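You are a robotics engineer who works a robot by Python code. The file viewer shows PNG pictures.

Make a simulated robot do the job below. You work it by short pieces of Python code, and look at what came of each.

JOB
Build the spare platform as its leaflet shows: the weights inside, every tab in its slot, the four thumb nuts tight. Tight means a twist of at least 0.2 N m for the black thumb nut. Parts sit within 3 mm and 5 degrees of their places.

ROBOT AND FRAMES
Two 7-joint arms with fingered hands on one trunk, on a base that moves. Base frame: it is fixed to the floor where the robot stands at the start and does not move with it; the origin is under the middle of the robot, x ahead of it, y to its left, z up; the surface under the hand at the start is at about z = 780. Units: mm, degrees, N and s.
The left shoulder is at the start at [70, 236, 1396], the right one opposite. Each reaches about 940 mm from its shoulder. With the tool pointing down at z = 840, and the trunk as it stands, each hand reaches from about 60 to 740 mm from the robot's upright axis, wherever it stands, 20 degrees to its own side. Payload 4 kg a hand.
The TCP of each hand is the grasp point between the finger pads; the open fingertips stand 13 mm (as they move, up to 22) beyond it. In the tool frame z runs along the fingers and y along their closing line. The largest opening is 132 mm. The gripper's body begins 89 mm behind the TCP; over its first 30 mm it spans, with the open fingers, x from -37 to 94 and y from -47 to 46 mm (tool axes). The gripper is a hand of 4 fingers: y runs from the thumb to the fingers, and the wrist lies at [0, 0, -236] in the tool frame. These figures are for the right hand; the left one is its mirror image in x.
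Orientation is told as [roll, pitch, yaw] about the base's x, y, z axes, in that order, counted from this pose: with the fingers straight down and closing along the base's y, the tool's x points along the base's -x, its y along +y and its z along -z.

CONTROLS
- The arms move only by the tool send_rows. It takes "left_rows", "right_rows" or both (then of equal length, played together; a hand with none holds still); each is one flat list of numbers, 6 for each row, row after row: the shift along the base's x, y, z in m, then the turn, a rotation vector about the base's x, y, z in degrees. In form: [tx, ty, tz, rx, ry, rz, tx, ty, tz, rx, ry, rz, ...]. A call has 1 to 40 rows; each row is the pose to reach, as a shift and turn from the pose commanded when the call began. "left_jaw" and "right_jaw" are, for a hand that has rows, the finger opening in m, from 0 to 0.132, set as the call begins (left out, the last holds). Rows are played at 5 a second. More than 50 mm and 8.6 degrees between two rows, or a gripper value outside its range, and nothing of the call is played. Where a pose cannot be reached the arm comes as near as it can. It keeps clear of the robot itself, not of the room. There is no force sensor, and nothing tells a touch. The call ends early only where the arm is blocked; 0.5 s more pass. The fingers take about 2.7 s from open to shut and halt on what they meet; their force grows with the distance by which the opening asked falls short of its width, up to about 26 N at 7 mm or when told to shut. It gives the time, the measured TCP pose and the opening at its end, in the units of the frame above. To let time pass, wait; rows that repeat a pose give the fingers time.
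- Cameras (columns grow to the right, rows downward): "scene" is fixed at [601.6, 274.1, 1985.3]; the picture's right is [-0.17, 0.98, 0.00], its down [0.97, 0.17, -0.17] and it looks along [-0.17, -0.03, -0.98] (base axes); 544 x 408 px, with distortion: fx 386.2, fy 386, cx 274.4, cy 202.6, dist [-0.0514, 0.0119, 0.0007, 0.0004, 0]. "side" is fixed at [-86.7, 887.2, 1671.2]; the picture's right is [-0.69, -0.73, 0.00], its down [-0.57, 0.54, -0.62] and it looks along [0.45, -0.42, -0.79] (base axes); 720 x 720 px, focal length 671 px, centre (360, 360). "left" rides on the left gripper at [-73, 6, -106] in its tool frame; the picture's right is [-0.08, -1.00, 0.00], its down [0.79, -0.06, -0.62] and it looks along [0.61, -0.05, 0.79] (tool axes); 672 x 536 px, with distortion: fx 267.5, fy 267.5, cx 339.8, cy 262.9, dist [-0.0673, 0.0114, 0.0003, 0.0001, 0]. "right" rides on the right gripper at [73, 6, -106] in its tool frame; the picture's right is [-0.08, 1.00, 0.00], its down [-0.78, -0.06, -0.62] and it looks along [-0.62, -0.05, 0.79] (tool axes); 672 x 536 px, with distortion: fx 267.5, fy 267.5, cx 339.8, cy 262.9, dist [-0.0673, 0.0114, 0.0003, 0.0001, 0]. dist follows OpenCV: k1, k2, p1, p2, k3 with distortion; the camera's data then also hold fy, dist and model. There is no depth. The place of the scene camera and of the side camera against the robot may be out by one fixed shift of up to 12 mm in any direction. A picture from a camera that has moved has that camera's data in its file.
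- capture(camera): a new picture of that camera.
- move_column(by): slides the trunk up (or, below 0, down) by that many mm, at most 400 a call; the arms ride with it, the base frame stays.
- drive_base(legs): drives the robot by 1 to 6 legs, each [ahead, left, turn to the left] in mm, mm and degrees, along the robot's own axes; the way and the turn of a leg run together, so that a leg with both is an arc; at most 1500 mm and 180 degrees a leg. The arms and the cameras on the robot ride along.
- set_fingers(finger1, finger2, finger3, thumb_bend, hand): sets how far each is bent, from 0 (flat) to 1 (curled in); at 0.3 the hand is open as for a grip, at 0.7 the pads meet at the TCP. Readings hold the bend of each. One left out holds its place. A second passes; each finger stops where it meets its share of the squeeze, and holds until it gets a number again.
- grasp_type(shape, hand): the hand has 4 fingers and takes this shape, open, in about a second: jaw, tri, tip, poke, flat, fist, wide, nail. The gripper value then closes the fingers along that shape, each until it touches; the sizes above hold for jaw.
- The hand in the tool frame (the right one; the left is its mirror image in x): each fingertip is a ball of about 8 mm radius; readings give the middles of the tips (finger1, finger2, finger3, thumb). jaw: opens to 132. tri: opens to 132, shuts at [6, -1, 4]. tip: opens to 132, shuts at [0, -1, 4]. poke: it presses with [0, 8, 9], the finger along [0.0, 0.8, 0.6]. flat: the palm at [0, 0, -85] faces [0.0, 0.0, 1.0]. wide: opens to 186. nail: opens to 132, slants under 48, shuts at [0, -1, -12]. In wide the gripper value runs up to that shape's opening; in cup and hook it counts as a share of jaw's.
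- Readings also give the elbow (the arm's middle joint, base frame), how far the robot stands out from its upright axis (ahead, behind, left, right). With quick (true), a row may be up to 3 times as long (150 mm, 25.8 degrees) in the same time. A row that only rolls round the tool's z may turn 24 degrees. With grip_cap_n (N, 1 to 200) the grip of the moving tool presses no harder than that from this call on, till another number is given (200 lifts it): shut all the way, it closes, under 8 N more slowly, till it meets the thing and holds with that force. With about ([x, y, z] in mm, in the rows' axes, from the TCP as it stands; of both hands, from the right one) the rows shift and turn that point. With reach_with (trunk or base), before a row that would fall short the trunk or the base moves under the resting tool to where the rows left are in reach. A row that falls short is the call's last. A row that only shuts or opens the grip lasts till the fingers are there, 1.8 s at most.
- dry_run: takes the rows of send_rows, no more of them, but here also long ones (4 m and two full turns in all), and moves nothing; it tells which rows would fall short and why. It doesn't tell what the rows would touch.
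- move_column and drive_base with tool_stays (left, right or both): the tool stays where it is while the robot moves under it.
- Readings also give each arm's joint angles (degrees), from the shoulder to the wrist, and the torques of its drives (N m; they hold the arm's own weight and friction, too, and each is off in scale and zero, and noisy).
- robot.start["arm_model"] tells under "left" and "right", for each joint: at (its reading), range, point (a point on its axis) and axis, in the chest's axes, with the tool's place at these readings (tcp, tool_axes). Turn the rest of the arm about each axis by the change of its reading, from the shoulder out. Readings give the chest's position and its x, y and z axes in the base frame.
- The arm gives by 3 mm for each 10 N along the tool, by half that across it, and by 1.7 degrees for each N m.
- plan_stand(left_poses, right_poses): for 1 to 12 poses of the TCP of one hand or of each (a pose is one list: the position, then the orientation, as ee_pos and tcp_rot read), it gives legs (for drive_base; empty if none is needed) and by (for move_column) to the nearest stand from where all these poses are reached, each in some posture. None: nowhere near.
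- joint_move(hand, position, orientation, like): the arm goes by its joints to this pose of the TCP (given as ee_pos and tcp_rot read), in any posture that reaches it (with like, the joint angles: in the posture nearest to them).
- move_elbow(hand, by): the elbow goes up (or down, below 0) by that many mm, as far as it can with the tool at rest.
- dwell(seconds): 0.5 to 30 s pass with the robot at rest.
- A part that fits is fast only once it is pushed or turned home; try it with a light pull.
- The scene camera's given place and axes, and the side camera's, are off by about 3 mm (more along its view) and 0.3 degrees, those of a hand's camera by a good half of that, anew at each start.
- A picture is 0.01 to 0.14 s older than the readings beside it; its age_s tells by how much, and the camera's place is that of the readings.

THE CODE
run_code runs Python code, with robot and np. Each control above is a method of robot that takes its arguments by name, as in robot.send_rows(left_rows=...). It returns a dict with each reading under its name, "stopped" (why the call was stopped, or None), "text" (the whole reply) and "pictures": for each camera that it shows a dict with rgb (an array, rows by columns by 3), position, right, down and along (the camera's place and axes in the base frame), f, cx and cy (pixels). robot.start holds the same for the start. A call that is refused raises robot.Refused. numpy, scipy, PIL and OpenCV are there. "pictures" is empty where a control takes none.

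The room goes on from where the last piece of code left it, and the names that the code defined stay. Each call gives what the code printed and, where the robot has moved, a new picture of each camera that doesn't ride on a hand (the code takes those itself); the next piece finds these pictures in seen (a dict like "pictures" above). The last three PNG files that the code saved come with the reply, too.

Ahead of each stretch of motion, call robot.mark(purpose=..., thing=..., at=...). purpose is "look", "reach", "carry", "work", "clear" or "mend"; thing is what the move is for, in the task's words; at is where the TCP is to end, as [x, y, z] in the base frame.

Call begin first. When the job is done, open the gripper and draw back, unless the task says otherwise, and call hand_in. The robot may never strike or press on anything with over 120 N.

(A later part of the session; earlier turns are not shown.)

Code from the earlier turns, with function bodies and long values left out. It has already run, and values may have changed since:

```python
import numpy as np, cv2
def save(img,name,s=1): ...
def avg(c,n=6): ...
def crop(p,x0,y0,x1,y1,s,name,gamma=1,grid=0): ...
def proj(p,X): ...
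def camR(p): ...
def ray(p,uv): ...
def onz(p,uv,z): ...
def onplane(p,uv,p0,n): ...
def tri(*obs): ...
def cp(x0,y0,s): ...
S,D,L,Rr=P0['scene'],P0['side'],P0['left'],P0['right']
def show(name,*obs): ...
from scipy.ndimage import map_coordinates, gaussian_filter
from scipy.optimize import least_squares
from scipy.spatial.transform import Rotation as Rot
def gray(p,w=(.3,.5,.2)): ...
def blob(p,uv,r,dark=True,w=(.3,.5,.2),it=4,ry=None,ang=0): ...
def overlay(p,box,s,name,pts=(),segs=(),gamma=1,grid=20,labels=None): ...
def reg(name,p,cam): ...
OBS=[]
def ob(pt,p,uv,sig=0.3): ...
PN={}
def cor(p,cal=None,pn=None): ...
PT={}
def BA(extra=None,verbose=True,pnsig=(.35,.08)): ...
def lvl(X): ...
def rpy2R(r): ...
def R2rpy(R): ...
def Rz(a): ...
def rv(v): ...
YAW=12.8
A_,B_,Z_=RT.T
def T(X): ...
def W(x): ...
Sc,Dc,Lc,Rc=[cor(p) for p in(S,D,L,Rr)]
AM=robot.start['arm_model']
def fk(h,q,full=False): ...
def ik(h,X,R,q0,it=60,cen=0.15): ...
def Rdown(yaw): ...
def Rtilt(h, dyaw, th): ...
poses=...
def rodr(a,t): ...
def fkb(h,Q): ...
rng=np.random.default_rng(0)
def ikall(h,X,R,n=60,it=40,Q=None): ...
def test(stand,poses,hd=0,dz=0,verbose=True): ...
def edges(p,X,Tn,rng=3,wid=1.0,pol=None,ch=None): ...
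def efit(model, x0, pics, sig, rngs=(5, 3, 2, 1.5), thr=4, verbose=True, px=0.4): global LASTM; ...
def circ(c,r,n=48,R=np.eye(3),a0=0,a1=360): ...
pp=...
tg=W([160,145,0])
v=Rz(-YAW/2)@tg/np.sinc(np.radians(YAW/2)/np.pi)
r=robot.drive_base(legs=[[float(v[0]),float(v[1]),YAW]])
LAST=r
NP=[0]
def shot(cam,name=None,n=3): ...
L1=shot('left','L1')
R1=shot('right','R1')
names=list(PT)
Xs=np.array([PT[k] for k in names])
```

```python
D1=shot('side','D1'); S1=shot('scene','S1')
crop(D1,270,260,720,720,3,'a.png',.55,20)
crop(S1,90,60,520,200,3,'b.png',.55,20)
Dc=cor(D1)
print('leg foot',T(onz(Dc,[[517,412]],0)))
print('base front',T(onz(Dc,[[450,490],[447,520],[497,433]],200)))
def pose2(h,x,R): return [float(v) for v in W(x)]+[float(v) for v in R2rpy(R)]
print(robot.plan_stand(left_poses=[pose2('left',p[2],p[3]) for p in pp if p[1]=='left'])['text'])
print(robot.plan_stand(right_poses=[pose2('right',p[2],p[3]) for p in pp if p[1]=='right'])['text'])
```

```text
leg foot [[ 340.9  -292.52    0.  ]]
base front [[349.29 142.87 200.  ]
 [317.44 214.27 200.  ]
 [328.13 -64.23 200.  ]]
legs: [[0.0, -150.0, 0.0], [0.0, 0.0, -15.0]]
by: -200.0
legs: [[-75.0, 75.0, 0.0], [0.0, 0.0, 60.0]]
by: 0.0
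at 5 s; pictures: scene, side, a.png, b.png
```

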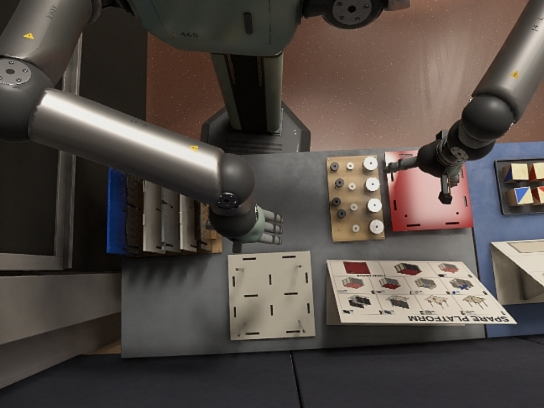

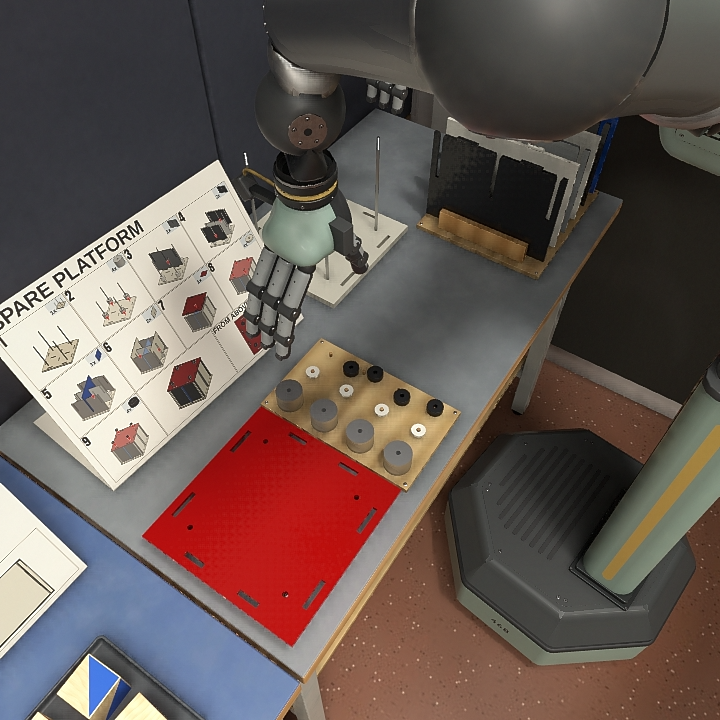

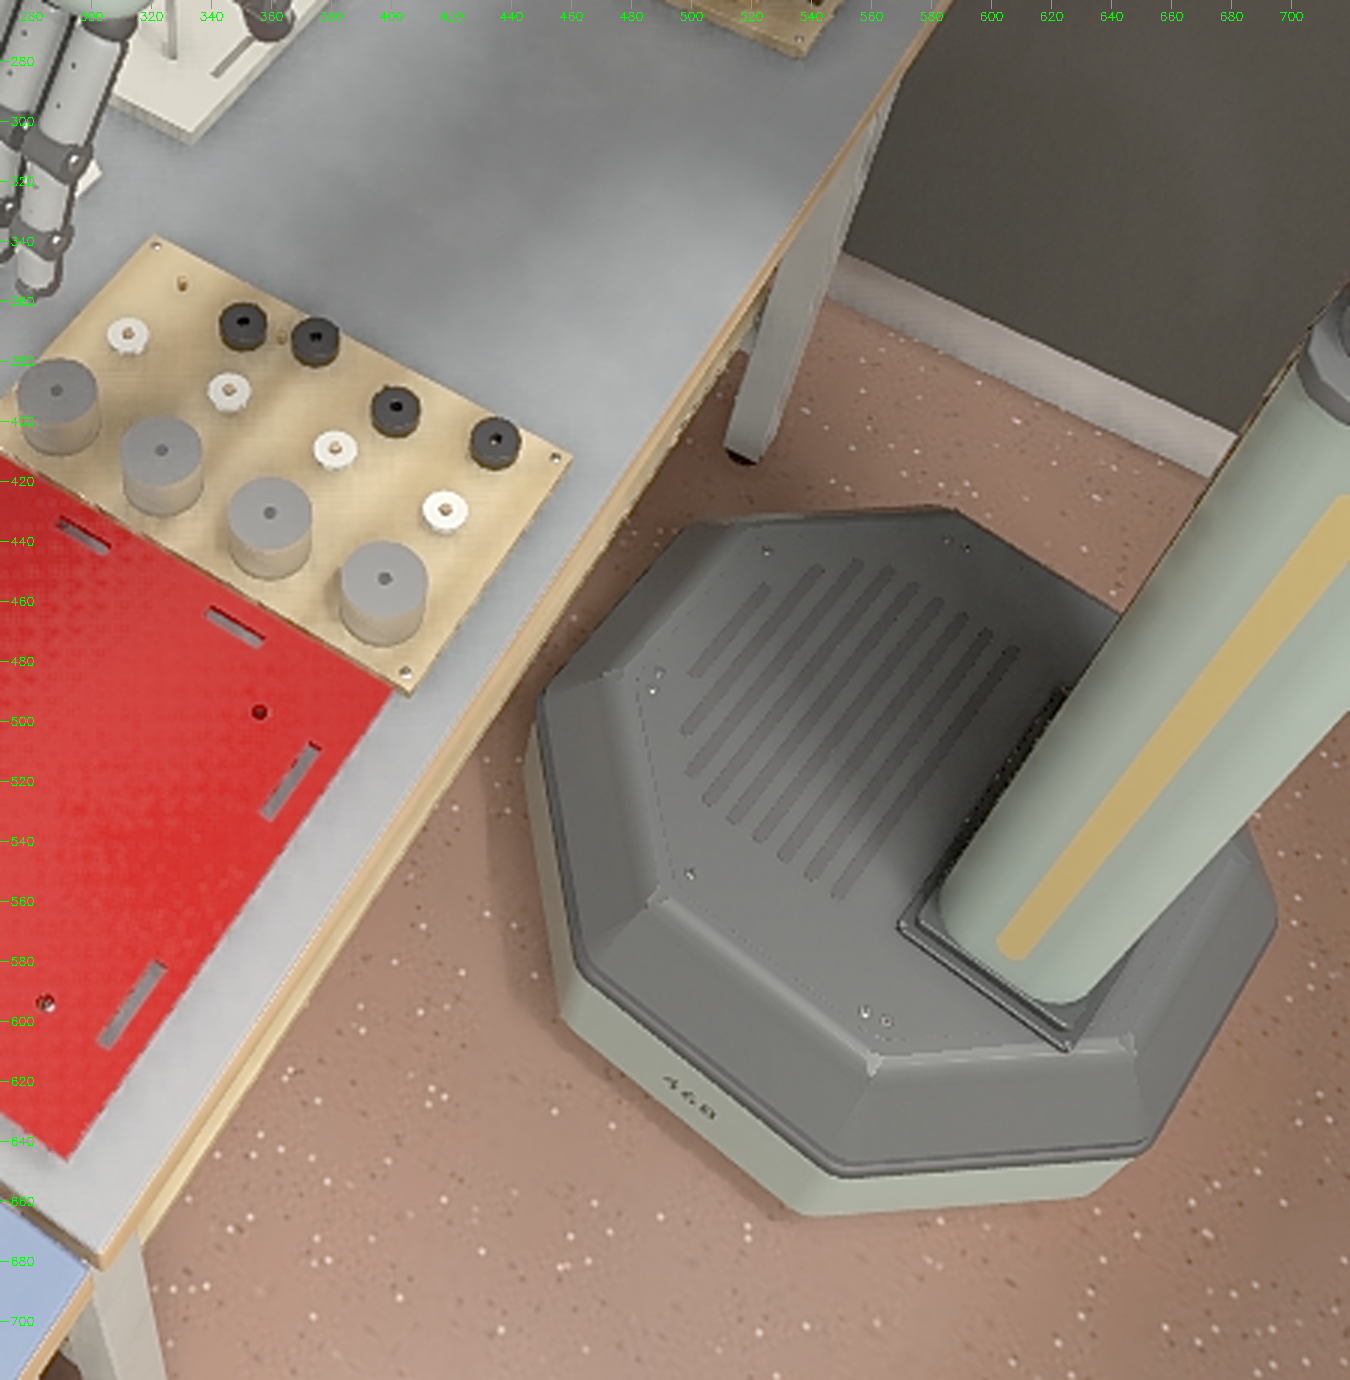

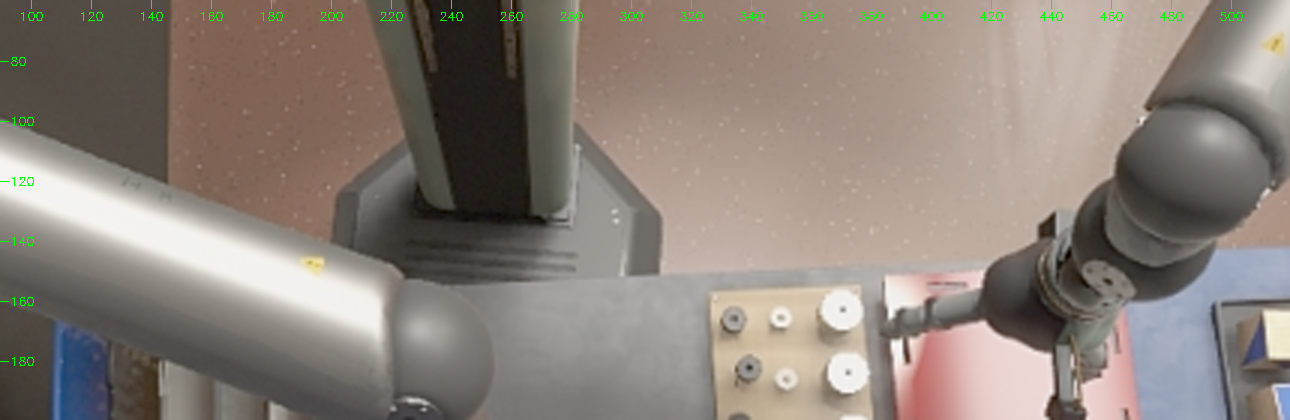

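```python
print('wall foot',T(onz(Dc,[[548,360],[670,418]],0)))
print('now',T([60,76,0]),5.6-YAW)
pl=[('w1','left',(342,446,812),Rtilt('left',45,33)),('w4','left',(540,446,812),Rtilt('left',45,33)),('FLtop','left',(806,197,1030),Rtilt('left',45,33)),('FLbot','left',(806,197,817),Rtilt('left',45,33)),
('FRtop','left',(806,37,1030),Rtilt('left',-45,33)),('FRbot','left',(806,37,817),Rtilt('left',-45,33)),('NRbot','left',(646,37,817),Rtilt('left',-30,33)),('NLbot','left',(646,197,817),Rtilt('left',30,33)),
('nutFR','left',(806,37,1000),Rdown(180)),('nutFL','left',(806,197,1000),Rdown(180)),('wa1','left',(343,386,800),Rdown(180))]
print([p[0] for p in pl])
for st,hd in[((72,60),-7.2),((65,60),-25),((65,100),-35),((65,0),-20)]:
  for dz in(0,-100,-200):
    print(st,hd,dz,np.round(test(st,pl,hd=hd,dz=dz,verbose=False)).astype(int))
pr=[p for p in pp if p[1]=='right']
print([p[0] for p in pr])
for st,hd in[((65,200),0),((65,150),20),((65,200),25),((65,250),15),((65,150),35)]:
  for dz in(0,60):
    print(st,hd,dz,np.round(test(st,pr,hd=hd,dz=dz,verbose=False)).astype(int))
```

```text
wall foot [[ 345.63 -525.01    0.  ]
 [ -42.46 -525.18    0.  ]]
now [75.35 60.82  0.  ] -7.200000000000001
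['w1', 'w4', 'FLtop', 'FLbot', 'FRtop', 'FRbot', 'NRbot', 'NLbot', 'nutFR', 'nutFL', 'wa1']
(72, 60) -7.2 0 [25 42 17 29 42 33 52 41  8 22 27]
(72, 60) -7.2 -100 [ 7 26  6 36 38 44 45 24 13 11 11]
(72, 60) -7.2 -200 [-95   6   2  19  34  43  35   9  10   0 -32]
(65, 60) -25 0 [16 36 12 45 42 59 47 39 19 19 24]
(65, 60) -25 -100 [ 6 20  2 29 35 52 33 23  9  5  8]
(65, 60) -25 -200 [-149    8    2   13   29   44   23    9    1    3  -48]
(65, 100) -35 0 [14 32  8 41 42 61 43 36 16 18 22]
(65, 100) -35 -100 [ 6 16  8 23 33 54 29 21 15 10  5]
(65, 100) -35 -200 [ -90    3    5   10   23   43   19    7    0   11 -110]
(65, 0) -20 0 [29 40 15 49 43 57 47 45 18 18 29]
(65, 0) -20 -100 [11 25  7 32 33 52 33 28 15 11 14]
(65, 0) -20 -200 [-61  14   4  16  29  43  22  13   8   5   2]
['gpick', 'gup', 'b1up', 'b1', 'b1+', 'blup', 'farup', 'far', 'nearup', 'leftup', 'left']
(65, 200) 0 0 [ 20  15  10  21  16  19 -16 -47  19   0   7]
(65, 200) 0 60 [ 26  17  14  25  21  24 -16 -66  20   5   4]
(65, 150) 20 0 [13 13 16 10  1 17 -4 24 17 15 22]
(65, 150) 20 60 [21 13 15 18  8 21  5  7 18 14 24]
(65, 200) 25 0 [16 15 12  9  0 27  6 21  6  9 21]
(65, 200) 25 60 [22 15 13 17  6 16 11 27 13 14 25]
(65, 250) 15 0 [23 16 18 15  7 19  0 24 10 13 18]
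(65, 250) 15 60 [29 23 21 23 13 24  2 17 15 17 25]
(65, 150) 35 0 [ 10   8   7   4 -66   4   7  22  15   9  23]
(65, 150) 35 60 [17  8  7 11  1  8 10 27 19  6 26]
at 5 s; pictures: none, as the robot has not moved
```

```python
def pblob(p,X,ha,hb,dark=True,w=(.3,.5,.2),it=4,round_=False,ret=False):
    q=cor(p); g=gray(p,w); X=np.array(X,float)
    mmpx=np.linalg.norm(X-q['position'])/q['f']; m=2.2*mmpx+.8
    a,b=np.meshgrid(np.linspace(-ha-m,ha+m,41),np.linspace(-hb-m,hb+m,41))
    rr=np.hypot(a/(ha+m),b/(hb+m)) if round_ else np.maximum(np.abs(a)/(ha+m),np.abs(b)/(hb+m))
    for i in range(it):
        uv=proj(q,X+a.reshape(-1,1)*A_+b.reshape(-1,1)*B_)
        v=map_coordinates(g,[uv[:,1],uv[:,0]],order=1,mode='nearest').reshape(a.shape)
        ring=(rr>.88)&(rr<=1.001); co=np.linalg.lstsq(np.c_[np.ones(ring.sum()),a[ring],b[ring]],v[ring],rcond=None)[0]
        d=(co[0]+co[1]*a+co[2]*b-v)*(1 if dark else -1); rs=d[ring].std(); d[rr>1.001]=0
        mx=d.max(); wg=np.clip((d-.2*mx)/(.35*mx+1e-9),0,1)
        X=X+((wg*a).sum()*A_+(wg*b).sum()*B_)/(wg.sum()+1e-9)
    return proj(q,X)[0],mx,rs
PT['Lfl']=PT['Lfr']+PT['Lml']-PT['Lmr']
def auto(p,names,sig=.3,verbose=True):
    out=[]
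    for k in names:
        if k[0]=='L': uv,mx,rs=pblob(p,PT[k],3.5,21)
        elif k[0]=='S': uv,mx,rs=pblob(p,PT[k],16,3.5)
        elif k[:2]=='lh': uv,mx,rs=pblob(p,PT[k],4,4,w=(1,0,0),round_=True)
        elif k[:2]=='wa': uv,mx,rs=pblob(p,PT[k],11,11,dark=False,w=(0,0,1),round_=True)
        else: uv,mx,rs=pblob(p,PT[k],3.5,3.5,round_=True)
        e=uv-proj(cor(p),PT[k])[0]; good=rs<.12*mx
        OBS[:]=[o for o in OBS if not(o[0]==k and o[1]==p['name'])]
        if good: ob(k,p,uv,sig)
        out.append(f'{k}{np.round(e,1)}'+('' if good else 'X'))
    if verbose: print(p['name'],' '.join(out))
auto(L1,['w1','w2','w3','w4','n1','n2','n3','n4','lhFR','lhFL','lhNR','lhNL','wa1','wa2','wa3','wa4'])
auto(L,['wa1','wa2','wa3']); auto(D,['wa1','wa2','wa3','wa4']); auto(Rr,['wa3','wa4']); auto(S,['wa1','wa2','wa3','wa4'],.2)
auto(R1,['Lnr','Lnl','Snr','Snm','Lmr','Lml','Sfm','Sfl','w4','n4','wa4'])
auto(D1,['Lnr','Lnl','Snl','Snr','Snm']); auto(S1,['lhNR','lhNL'],.2)
crop(R1,290,110,500,340,6,'a.png',1,20)
crop(D1,230,120,420,320,6,'b.png',1,20)
sd=BA(lvl,pnsig=(1,.12)); print(PN)
```

```text
L1 w1[-0.   0.6] w2[-0.1  1.2] w3[-0.2  1.2] w4[-0.4  2. ] n1[-0.3  0.9] n2[-0.2  1.1] n3[-0.3  1.4] n4[-0.2  1.4] lhFR[0.1 1.3] lhFL[0.6 1.3] lhNR[0.2 1. ] lhNL[0.2 0.9] wa1[-0.1  0.9]X wa2[-0.4  1. ] wa3[-0.4  1.3] wa4[-0.5  1.5]
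L0 wa1[0.2 0. ]X wa2[-0.1  0.1] wa3[0.1 0. ]
D0 wa1[0.1 0.4] wa2[0.1 0.6] wa3[0.  0.7] wa4[-0.1  0.7]
R0 wa3[-0.7  0.2] wa4[-0.7  0.2]
S0 wa1[-0.  -0.2] wa2[ 0.  -0.2] wa3[ 0.1 -0.1] wa4[ 0.1 -0. ]
R1 Lnr[-0.2  0.3] Lnl[-0.8  0.6] Snr[-0.3  0.4] Snm[-0.2  0.4] Lmr[-0.4  0.4] Lml[-0.7  0.5] Sfm[-0.5  0.4] Sfl[-0.4  0.6] w4[-0.9  1.1] n4[-0.4  1.1] wa4[-0.9  1.2]
D1 Lnr[ 0.3 -0.1] Lnl[ 1.4 -1.2]X Snl[5.9 3. ]X Snr[1.2 0.4]X Snm[-0.9 -1.1]X
S1 lhNR[-1.  -3.1]X lhNL[-0.5 -0.2]X
cost 30.778196953213726 360
scene [ 0.62  0.13  1.85 -0.2  -0.1   0.09] +- [1.83 1.8  2.95 0.12 0.11 0.09]
side [ 0.13 -0.31  2.49 -0.17  0.1  -0.04] +- [1.73 1.87 3.   0.09 0.09 0.09]
left [-0.84  0.51 -1.03 -0.05  0.04  0.02] +- [1.14 1.12 1.42 0.12 0.1  0.1 ]
right [-0.9  -0.04  1.11 -0.02  0.04  0.01] +- [1.17 1.08 1.45 0.1  0.1  0.09]
shift [ 2.8   0.93 -8.05] +- [2.53 2.36 3.05]
{'L0': array([-0.55,  0.53,  0.28, -0.08,  0.04,  0.02]), 'R0': array([-0.67,  0.13,  0.38, -0.03,  0.  ,  0.05]), 'L1': array([-0.02, -0.17, -0.54,  0.03, -0.01, -0.01]), 'R1': array([ 0.06, -0.15, -0.11,  0.02,  0.03, -0.04])}
at 5 s; pictures: a.png, b.png
```

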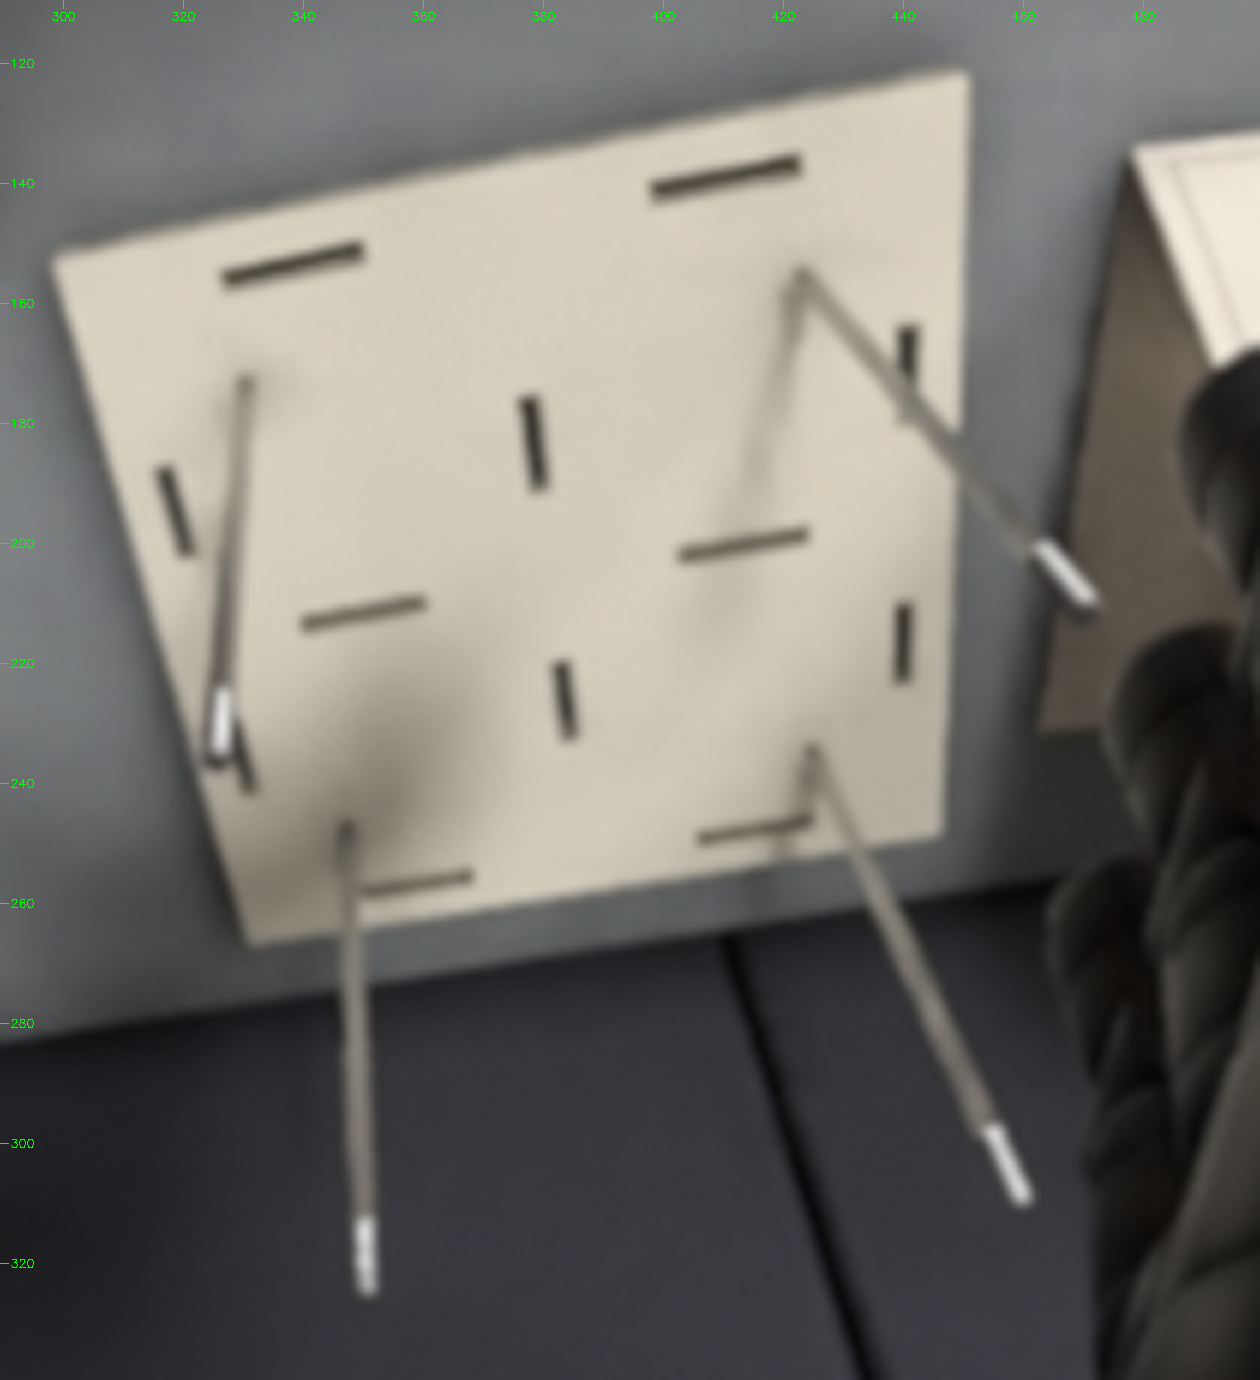

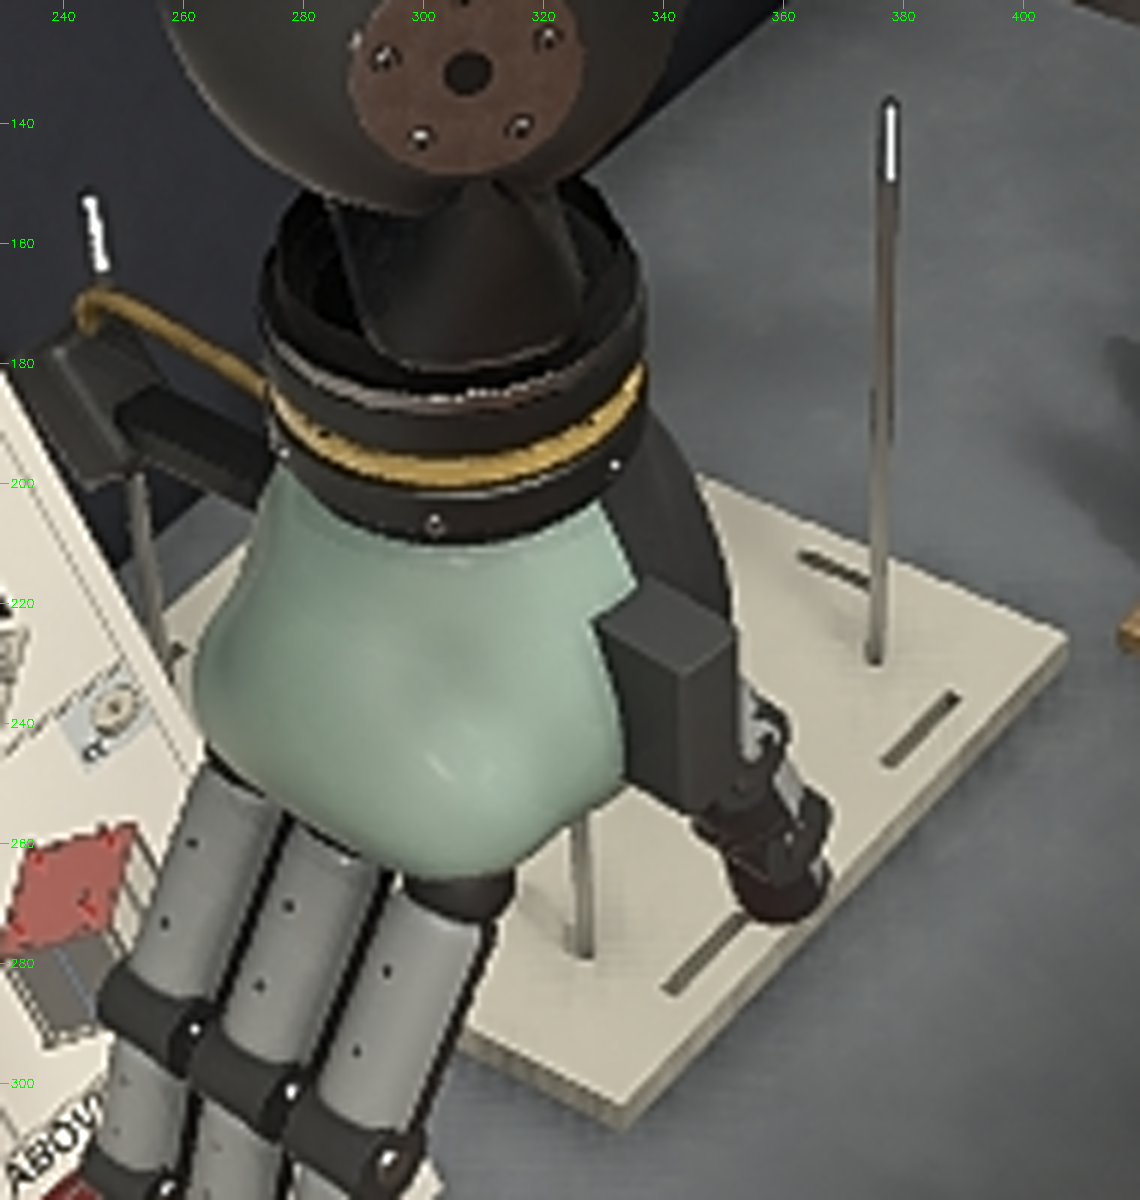

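```python
from scipy.interpolate import CubicSpline, PchipInterpolator
from scipy.spatial.transform import Slerp
CMD={h:[np.array(LAST[h+'_ee_pos'],float),rpy2R(LAST[h+'_tcp_rot'])] for h in('left','right')}
HIST=[]
def densify(h,wps,smooth=True):
    # wps: list of (table pos, R or None); returns dense path
    P=[CMD[h][0]]+[W(w[0]) for w in wps]; Rs=[CMD[h][1]]
    for w in wps: Rs.append(Rs[-1] if w[1] is None else w[1])
    P=np.array(P); RR=Rot.from_matrix(np.array(Rs))
    d=np.maximum(np.maximum(np.linalg.norm(np.diff(P,axis=0),axis=1)/45,np.degrees((RR[1:]*RR[:-1].inv()).magnitude())/8),1e-4)
    s=np.r_[0,np.cumsum(d)]; t=np.linspace(0,s[-1],600)
    X=PchipInterpolator(s,P)(t) if(smooth and len(P)>2) else np.stack([np.interp(t,s,P[:,i]) for i in range(3)],1)
    return X,Slerp(s,RR)(t)
def plan(paths,v=42,w=7.8,ease=True,n=None,smooth=True,vend=None):
    D_={h:densify(h,wp,smooth) for h,wp in paths.items()}; Sg={}
    for h,(X,Rr_) in D_.items():
        ds=np.maximum(np.linalg.norm(np.diff(X,axis=0),axis=1)/v,np.degrees((Rr_[1:]*Rr_[:-1].inv()).magnitude())/w)+1e-9
        Sg[h]=np.r_[0,np.cumsum(ds)]
    Ltot=max(s[-1] for s in Sg.values())
    if n is None: n=max(1,int(np.ceil(Ltot+(2 if ease and Ltot>1 else 0))))
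    wt=np.ones(n)
    if ease and n>=3:
        wt=np.minimum(np.minimum((np.arange(n)+1)/2.6,(n-np.arange(n))/3.0),1)
        while Ltot*wt.max()/wt.sum()>1.05: n+=1; wt=np.minimum(np.minimum((np.arange(n)+1)/2.6,(n-np.arange(n))/3.0),1)
    fr=np.cumsum(wt)/wt.sum(); out={}
    for h,(X,Rr_) in D_.items():
        u=np.clip(np.interp(fr*Sg[h][-1],Sg[h],np.arange(600.)),0,599); u[-1]=599
        out[h]=(np.stack([np.interp(u,np.arange(600.),X[:,i]) for i in range(3)],1),Slerp(np.arange(600.),Rr_)(u).as_matrix())
    return out
def torows(h,X,Rm):
    rvs=[]; prev=np.zeros(3)
    for R in Rm:
        v=np.degrees(Rot.from_matrix(R@CMD[h][1].T).as_rotvec()); a=np.linalg.norm(v)
        if a>1e-6:
            c=[v*(a+k*360)/a for k in(-1,0,1)]; v=min(c,key=lambda u:np.linalg.norm(u-prev))
        rvs.append(v); prev=v
    return [float(x) for x in np.c_[(X-CMD[h][0])/1000,np.array(rvs)].ravel()]
def dry(pl): return robot.dry_run(**{h+'_rows':torows(h,*pl[h]) for h in pl})['text']
def rep(r,hs=('left','right')):
    for h in hs:
        x=np.array(r[h+'_ee_pos']); R=rpy2R(r[h+'_tcp_rot'])
        print(h,'t',r['time'],'at',T(x),'err',T(x-CMD[h][0]),T(np.degrees(Rot.from_matrix(R@CMD[h][1].T).as_rotvec())),'w',r[h+'_gripper_width'])
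        print('    q',r[h+'_joint angles'],'tau',r[h+'_joint torques'],'elb',np.round(T(r[h+'_elbow'])))
    if r['stopped']: print('STOPPED',r['stopped'])
def run(pl,quiet=False,**kw):
    global LAST
    r=robot.send_rows(**{h+'_rows':torows(h,*pl[h]) for h in pl},**kw); LAST=r
    for h in pl: CMD[h]=[pl[h][0][-1].copy(),pl[h][1][-1].copy()]
    if r['stopped']:
        print('STOPPED',r['stopped'])
        if 'measured' in r['text']:
            for h in pl: CMD[h]=[np.array(r[h+'_ee_pos'],float),rpy2R(r[h+'_tcp_rot'])]
    HIST.append((r,{h:[CMD[h][0].copy(),CMD[h][1].copy()] for h in CMD}))
    if not quiet: rep(r,list(pl))
    return r
def mark(purpose,thing,at): robot.mark(purpose=purpose,thing=thing,at=[round(float(c),1) for c in W(at)])
def stand():
    x,y,hd=LAST['robot x, y, heading']; return Rz(hd),np.array([x,y,LAST['chest position'][2]])
def sim(h,pl,every=4):
    Rb,o=stand(); Q=np.array([LAST[h+'_joint angles']],float); X,Rm=pl[h]
    for i in range(len(X)):
        Q,err,mar,pts=ikall(h,Rb.T@(X[i]-o),Rb.T@Rm[i],it=8,Q=Q)
        if i%every==0 or i==len(X)-1: print(i,np.round(T(X[i])),np.round(Q[0]),round(err[0],1),'elb',np.round(T(Rb@pts[0,3]+o)))
def cur(h): return T(CMD[h][0])
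print(cur('left'),cur('right'))
TH=33
Rw=Rtilt('left',45,TH)
def backoff(x,R,d): return np.asarray(x,float)-d*T(R[:,2])
w1=T(PT['w1']); g=w1+[0,0,-6]
pre=backoff(g,Rw,45)+[0,0,25]
pl=plan({'left':[((430,470,1040),Rtilt('left',-100,5)),((370,440,950),Rtilt('left',-10,20)),(pre,Rw)],'right':[((570,-170,1130),None)]})
print(len(pl['left'][0])); sim('left',pl); sim('right',pl,8); print(dry(pl))
```

```text
[ 443.72  482.48 1110.  ] [ 559.88   72.05 1148.7 ]
33
0 [ 444.  482. 1108.] [  13.  113.  -26.  130.  -66.   11. -143.] 0.0 elb [ 209.  603. 1526.]
4 [ 441.  480. 1087.] [  12.  110.  -28.  128.  -67.    9. -116.] 0.0 elb [ 214.  609. 1506.]
8 [ 436.  475. 1062.] [ 14. 108. -33. 127. -65.   7. -88.] 0.0 elb [ 214.  614. 1490.]
12 [ 429.  469. 1036.] [ 16. 107. -41. 128. -58.   4. -59.] 0.0 elb [ 210.  616. 1485.]
16 [ 413.  460. 1009.] [ 20. 112. -57. 132. -39.  -3. -35.] 0.0 elb [ 190.  614. 1501.]
20 [391. 448. 979.] [ 21. 112. -73. 136. -22. -15. -13.] 0.0 elb [ 182.  615. 1498.]
24 [367. 439. 946.] [ 19. 107. -87. 139.  -2. -32.   2.] 0.0 elb [ 188.  623. 1466.]
28 [344. 433. 907.] [  14.   89. -102.  138.   42.  -58.   -5.] 0.0 elb [ 214.  625. 1360.]
32 [325. 429. 876.] [-16.  62. -75. 130.  84. -65. -43.] 84.6 elb [ 161.  579. 1215.]
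0 [ 560.   69. 1148.] [ 117.   -4. -114.   89.  -65.   28.   93.] 0.0 elb [ 423. -175. 1544.]
8 [ 563.    9. 1144.] [ 118.    5. -116.   96.  -64.   26.   90.] 0.0 elb [ 419. -227. 1547.]
16 [ 565.  -53. 1139.] [ 119.   13. -119.  100.  -64.   24.   86.] 0.0 elb [ 408. -276. 1549.]
24 [ 568. -116. 1134.] [ 120.   21. -123.  103.  -63.   23.   80.] 0.0 elb [ 391. -320. 1548.]
32 [ 570. -170. 1130.] [ 121.   27. -127.  104.  -63.   22.   73.] 0.0 elb [ 373. -354. 1546.]
every row is in reach
left fingertips at the last pose, as now bent (base frame): [[275.0, 435.0, 861.0], [285.0, 451.0, 873.0], [295.0, 467.0, 886.0], [158.0, 530.0, 874.0]]
right fingertips at the last pose, as now bent (base frame): [[562.0, 30.0, 1127.0], [585.0, 32.0, 1127.0], [608.0, 35.0, 1126.0], [600.0, -116.0, 1128.0]]
at 5 s; pictures: scene, side
```

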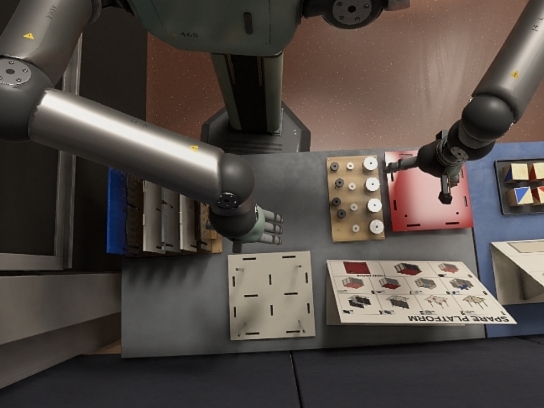

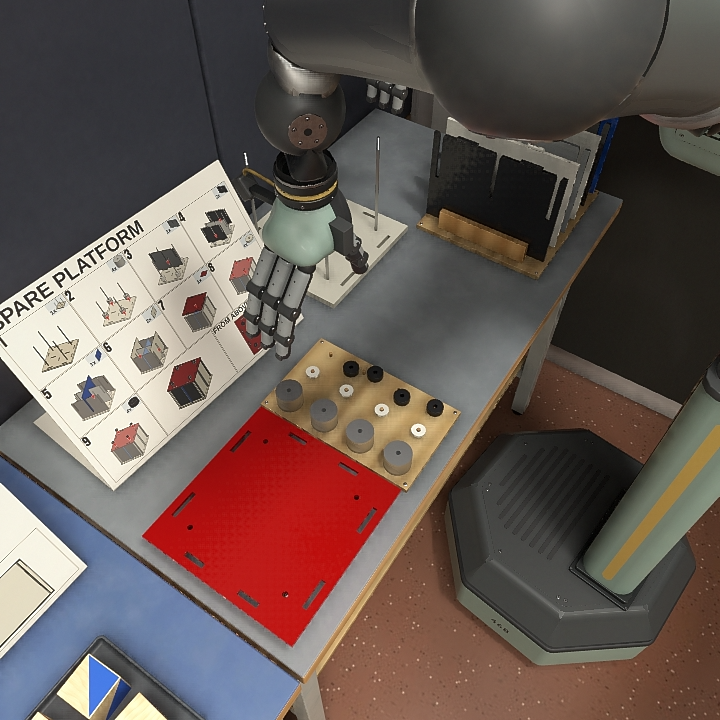

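```python
mark('reach','weight',g)
r=robot.grasp_type(shape='tip',hand='left'); LAST=r; print(r['left_fingertips'],r['left_bend'],r['left_gripper_width'])
r=run(pl,left_jaw=0.060)
print(r['left_fingertips'],r['left_bend'],r['chest position'])
L2=shot('left','L2'); R2=shot('right','R2')
for p in(L2,R2): print(p['name'],(p['position']-p['tcp'])@p['Rt'],(camR(p)@p['Rt']).ravel()*100)
names=list(PT); Xs=np.array([PT[k] for k in names])
def ovp(p,name,box=(0,0,672,536),s=2,extra=(),**kw):
    q=cor(p); ks=[k for k in PT if (PT[k]-q['position'])@q['along']>.45*np.linalg.norm(PT[k]-q['position'])]
    return overlay(p,box,s,name,proj(q,np.array([PT[k] for k in ks]+list(extra))),labels=ks+['']*len(extra),**kw)
ovp(L2,'a.png',extra=L2['tcp']+L2['tips']@L2['Rt'].T); ovp(R2,'b.png',gamma=.7)
```

```text
[[-22.6, 102.4, -11.1], [-0.1, 74.4, 5.2], [23.3, 102.8, -11.1], [-0.2, -76.6, 4.1]] [0.01, 0.3, 0.01, 0.28] 132.2
STOPPED stopped in row 31 (right hand): the arm was blocked; the commanded pose is now the measured one
left t 13.5 at [336.59 429.81 898.  ] err [0. 0. 0.] [0. 0. 0.] w 60.6
    q [8.7, 78.3, -104.2, 137.1, 71.2, -62.5, -22.1] tau [0.31, 12.75, 0.7, 4.97, 0.96, 0.19, -0.02] elb [ 222.  616. 1295.]
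right t 13.5 at [ 568.58 -153.69 1131.2 ] err [0. 0. 0.] [0. 0. 0.] w 131.8
    q [124.0, 25.5, -129.0, 107.2, -59.7, 22.4, 76.8] tau [6.77, 19.77, 8.53, 0.72, 2.07, 0.55, 0.02] elb [ 376. -343. 1560.]
STOPPED stopped in row 31 (right hand): the arm was blocked; the commanded pose is now the measured one
[[-22.5, 102.6, -12.0], [0.4, 38.1, 4.7], [23.1, 102.9, -11.4], [0.4, -40.5, 4.0]] [0.01, 0.52, 0.01, 0.51] [61.6, 79.7, 1396.3]
L2 [ -72.55    7.28 -103.36] [ -7.57 -99.71   0.11  78.64  -6.04 -61.47  61.3   -4.56  78.87]
R2 [  73.07    8.4  -105.7 ] [ -7.51  99.72   0.29 -78.47  -5.73 -61.72 -61.53  -4.86  78.68]
at 14 s; pictures: scene, side, a.png, b.png
```

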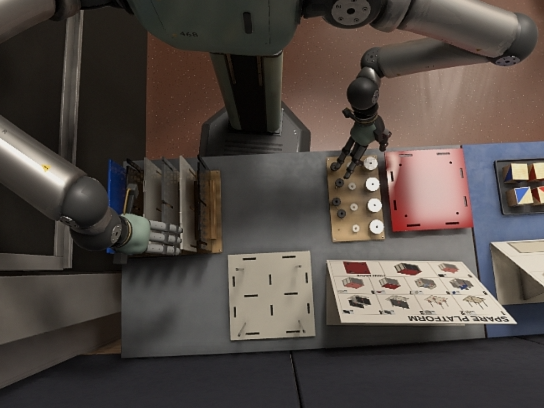

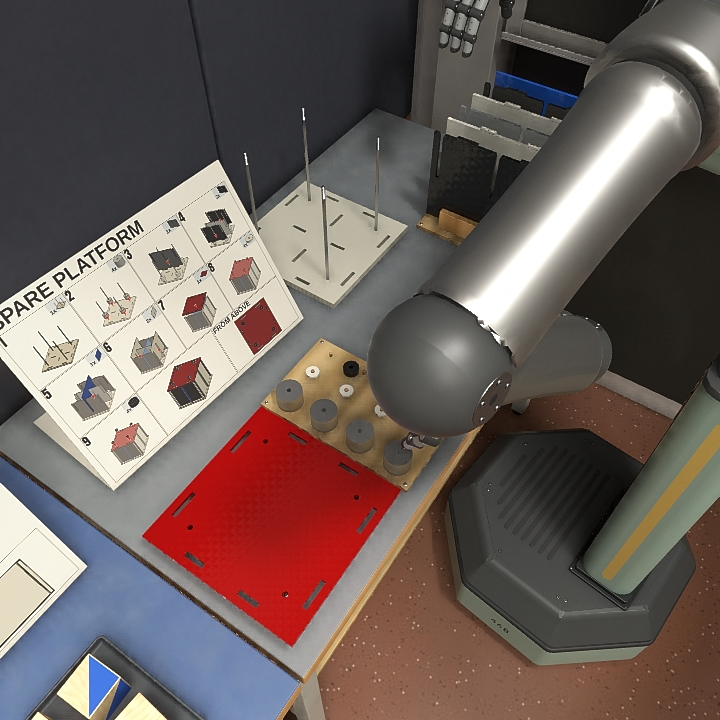

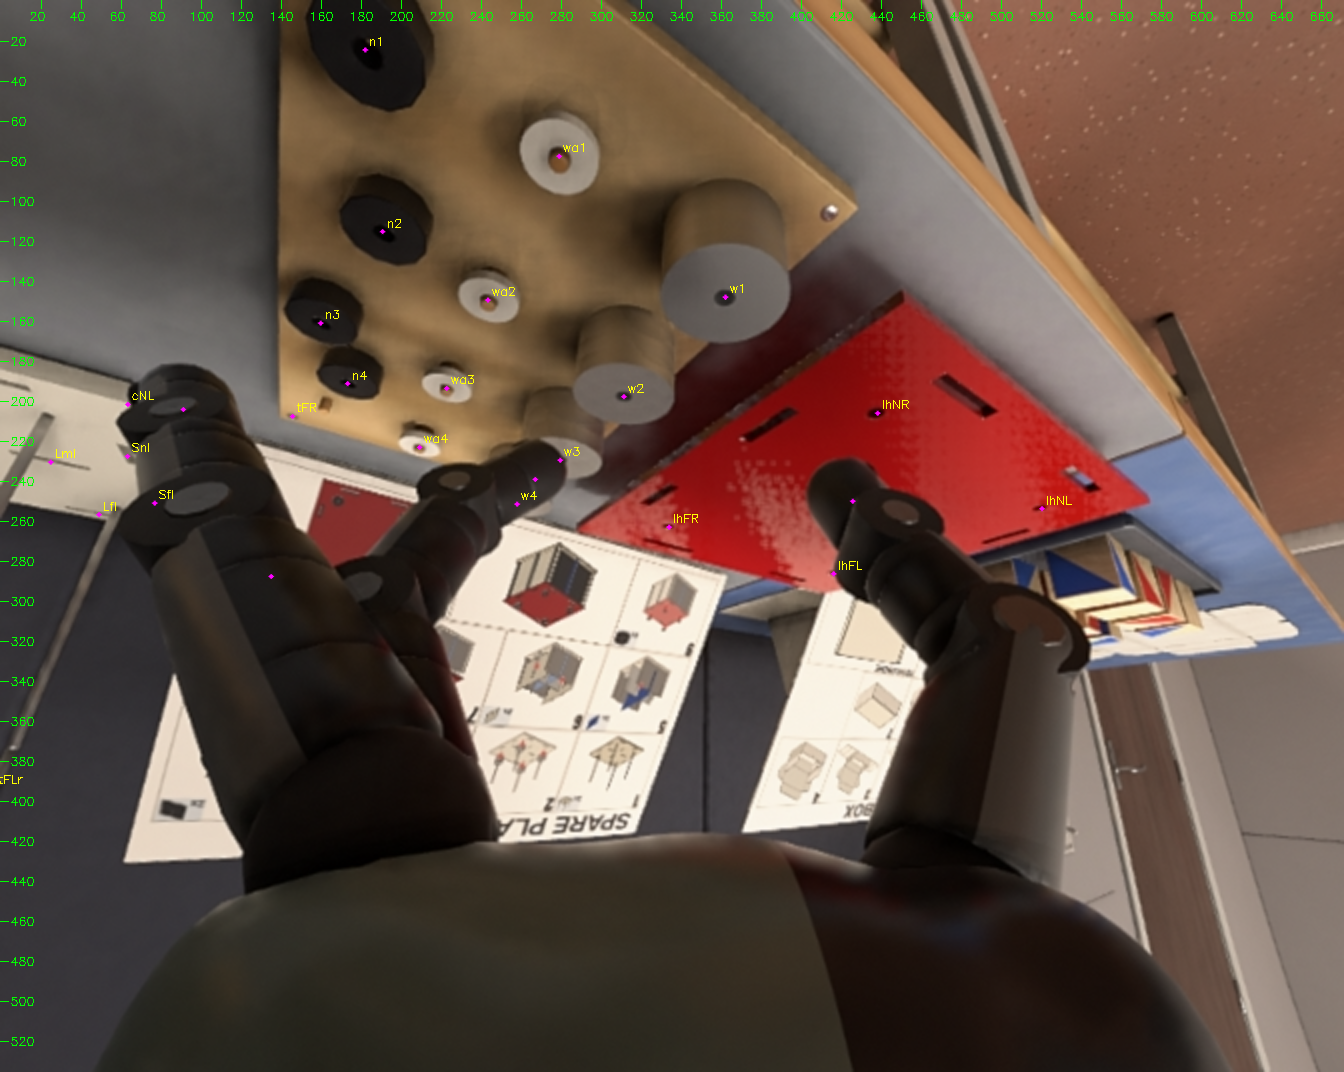

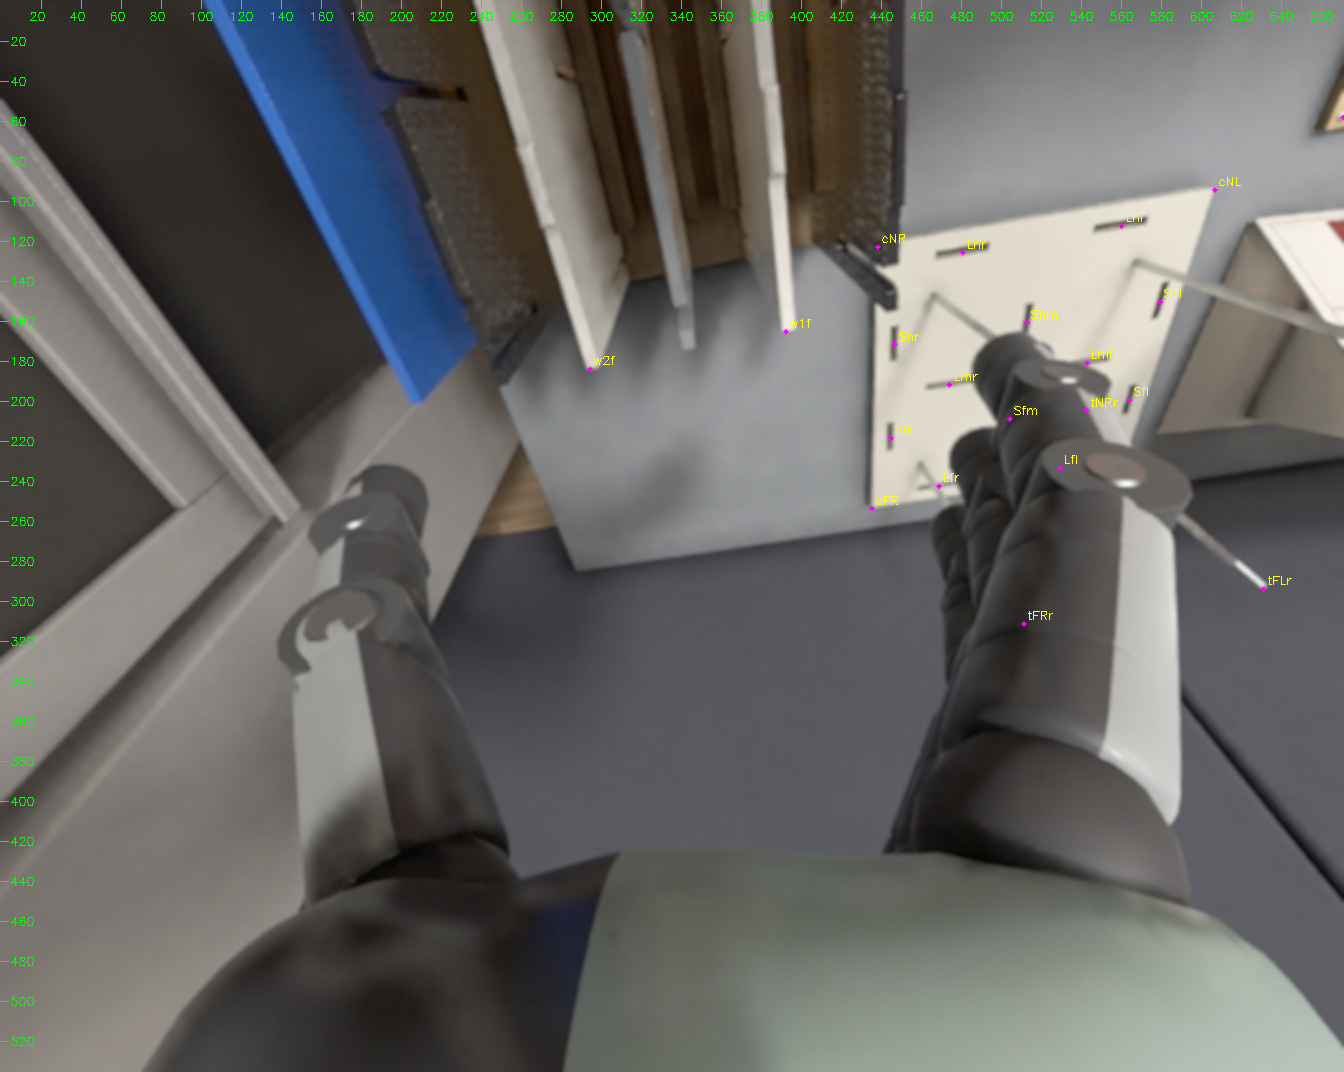

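```python
print(LAST['text'][-600:])
r=robot.dwell(seconds=0.5); LAST=r; rep(r)
S2=shot('scene','S2'); D2=shot('side','D2')
crop(S2,0,20,240,408,4,'a.png',.55,20)
crop(D2,380,0,720,220,4,'b.png',.55,20)
crop(R2,0,0,340,536,2.5 if 0 else 3,'c.png',.55,20)
```

```text
2, -59.7, 22.4, 76.8]
right_joint torques: [6.77, 19.77, 8.53, 0.72, 2.07, 0.55, 0.02]
right_elbow: [442.7, -250.9, 1560.0]
left joints allow a turn about the tool's z of: [150.0, -190.0]
right joints allow a turn about the tool's z of: [100.0, -250.0]
trunk travel left (down, up): [-876.0, 64.0]
robot x, y, heading: [57.6, 74.1, 5.5]
stands out: [563.0, 288.0, 643.0, 438.0]
chest position: [61.6, 79.7, 1396.3]
chest axes: [[0.9952, 0.0981, -0.0021], [-0.0981, 0.9952, -0.002], [0.0019, 0.0022, 1.0]]
stopped in row 31 (right hand): the arm was blocked; the commanded pose is now the measured one
left t 14.6 at [337.08 429.7  897.8 ] err [ 0.49 -0.11 -0.2 ] [-0.1   0.17  0.1 ] w 60.6
    q [8.8, 78.5, -104.1, 137.1, 70.5, -62.4, -21.5] tau [0.67, 11.76, 1.01, 6.16, 0.62, 0.25, 0.02] elb [ 223.  615. 1298.]
right t 14.6 at [ 569.83 -150.89 1130.6 ] err [ 1.25  2.79 -0.6 ] [-0.11 -0.09  0.2 ] w 131.8
    q [123.6, 25.2, -128.4, 106.9, -60.1, 22.4, 76.8] tau [18.69, 0.29, 6.27, -2.12, -0.05, 0.07, 0.08] elb [ 377. -341. 1561.]
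at 15 s; pictures: scene, side, a.png, b.png, c.png
```

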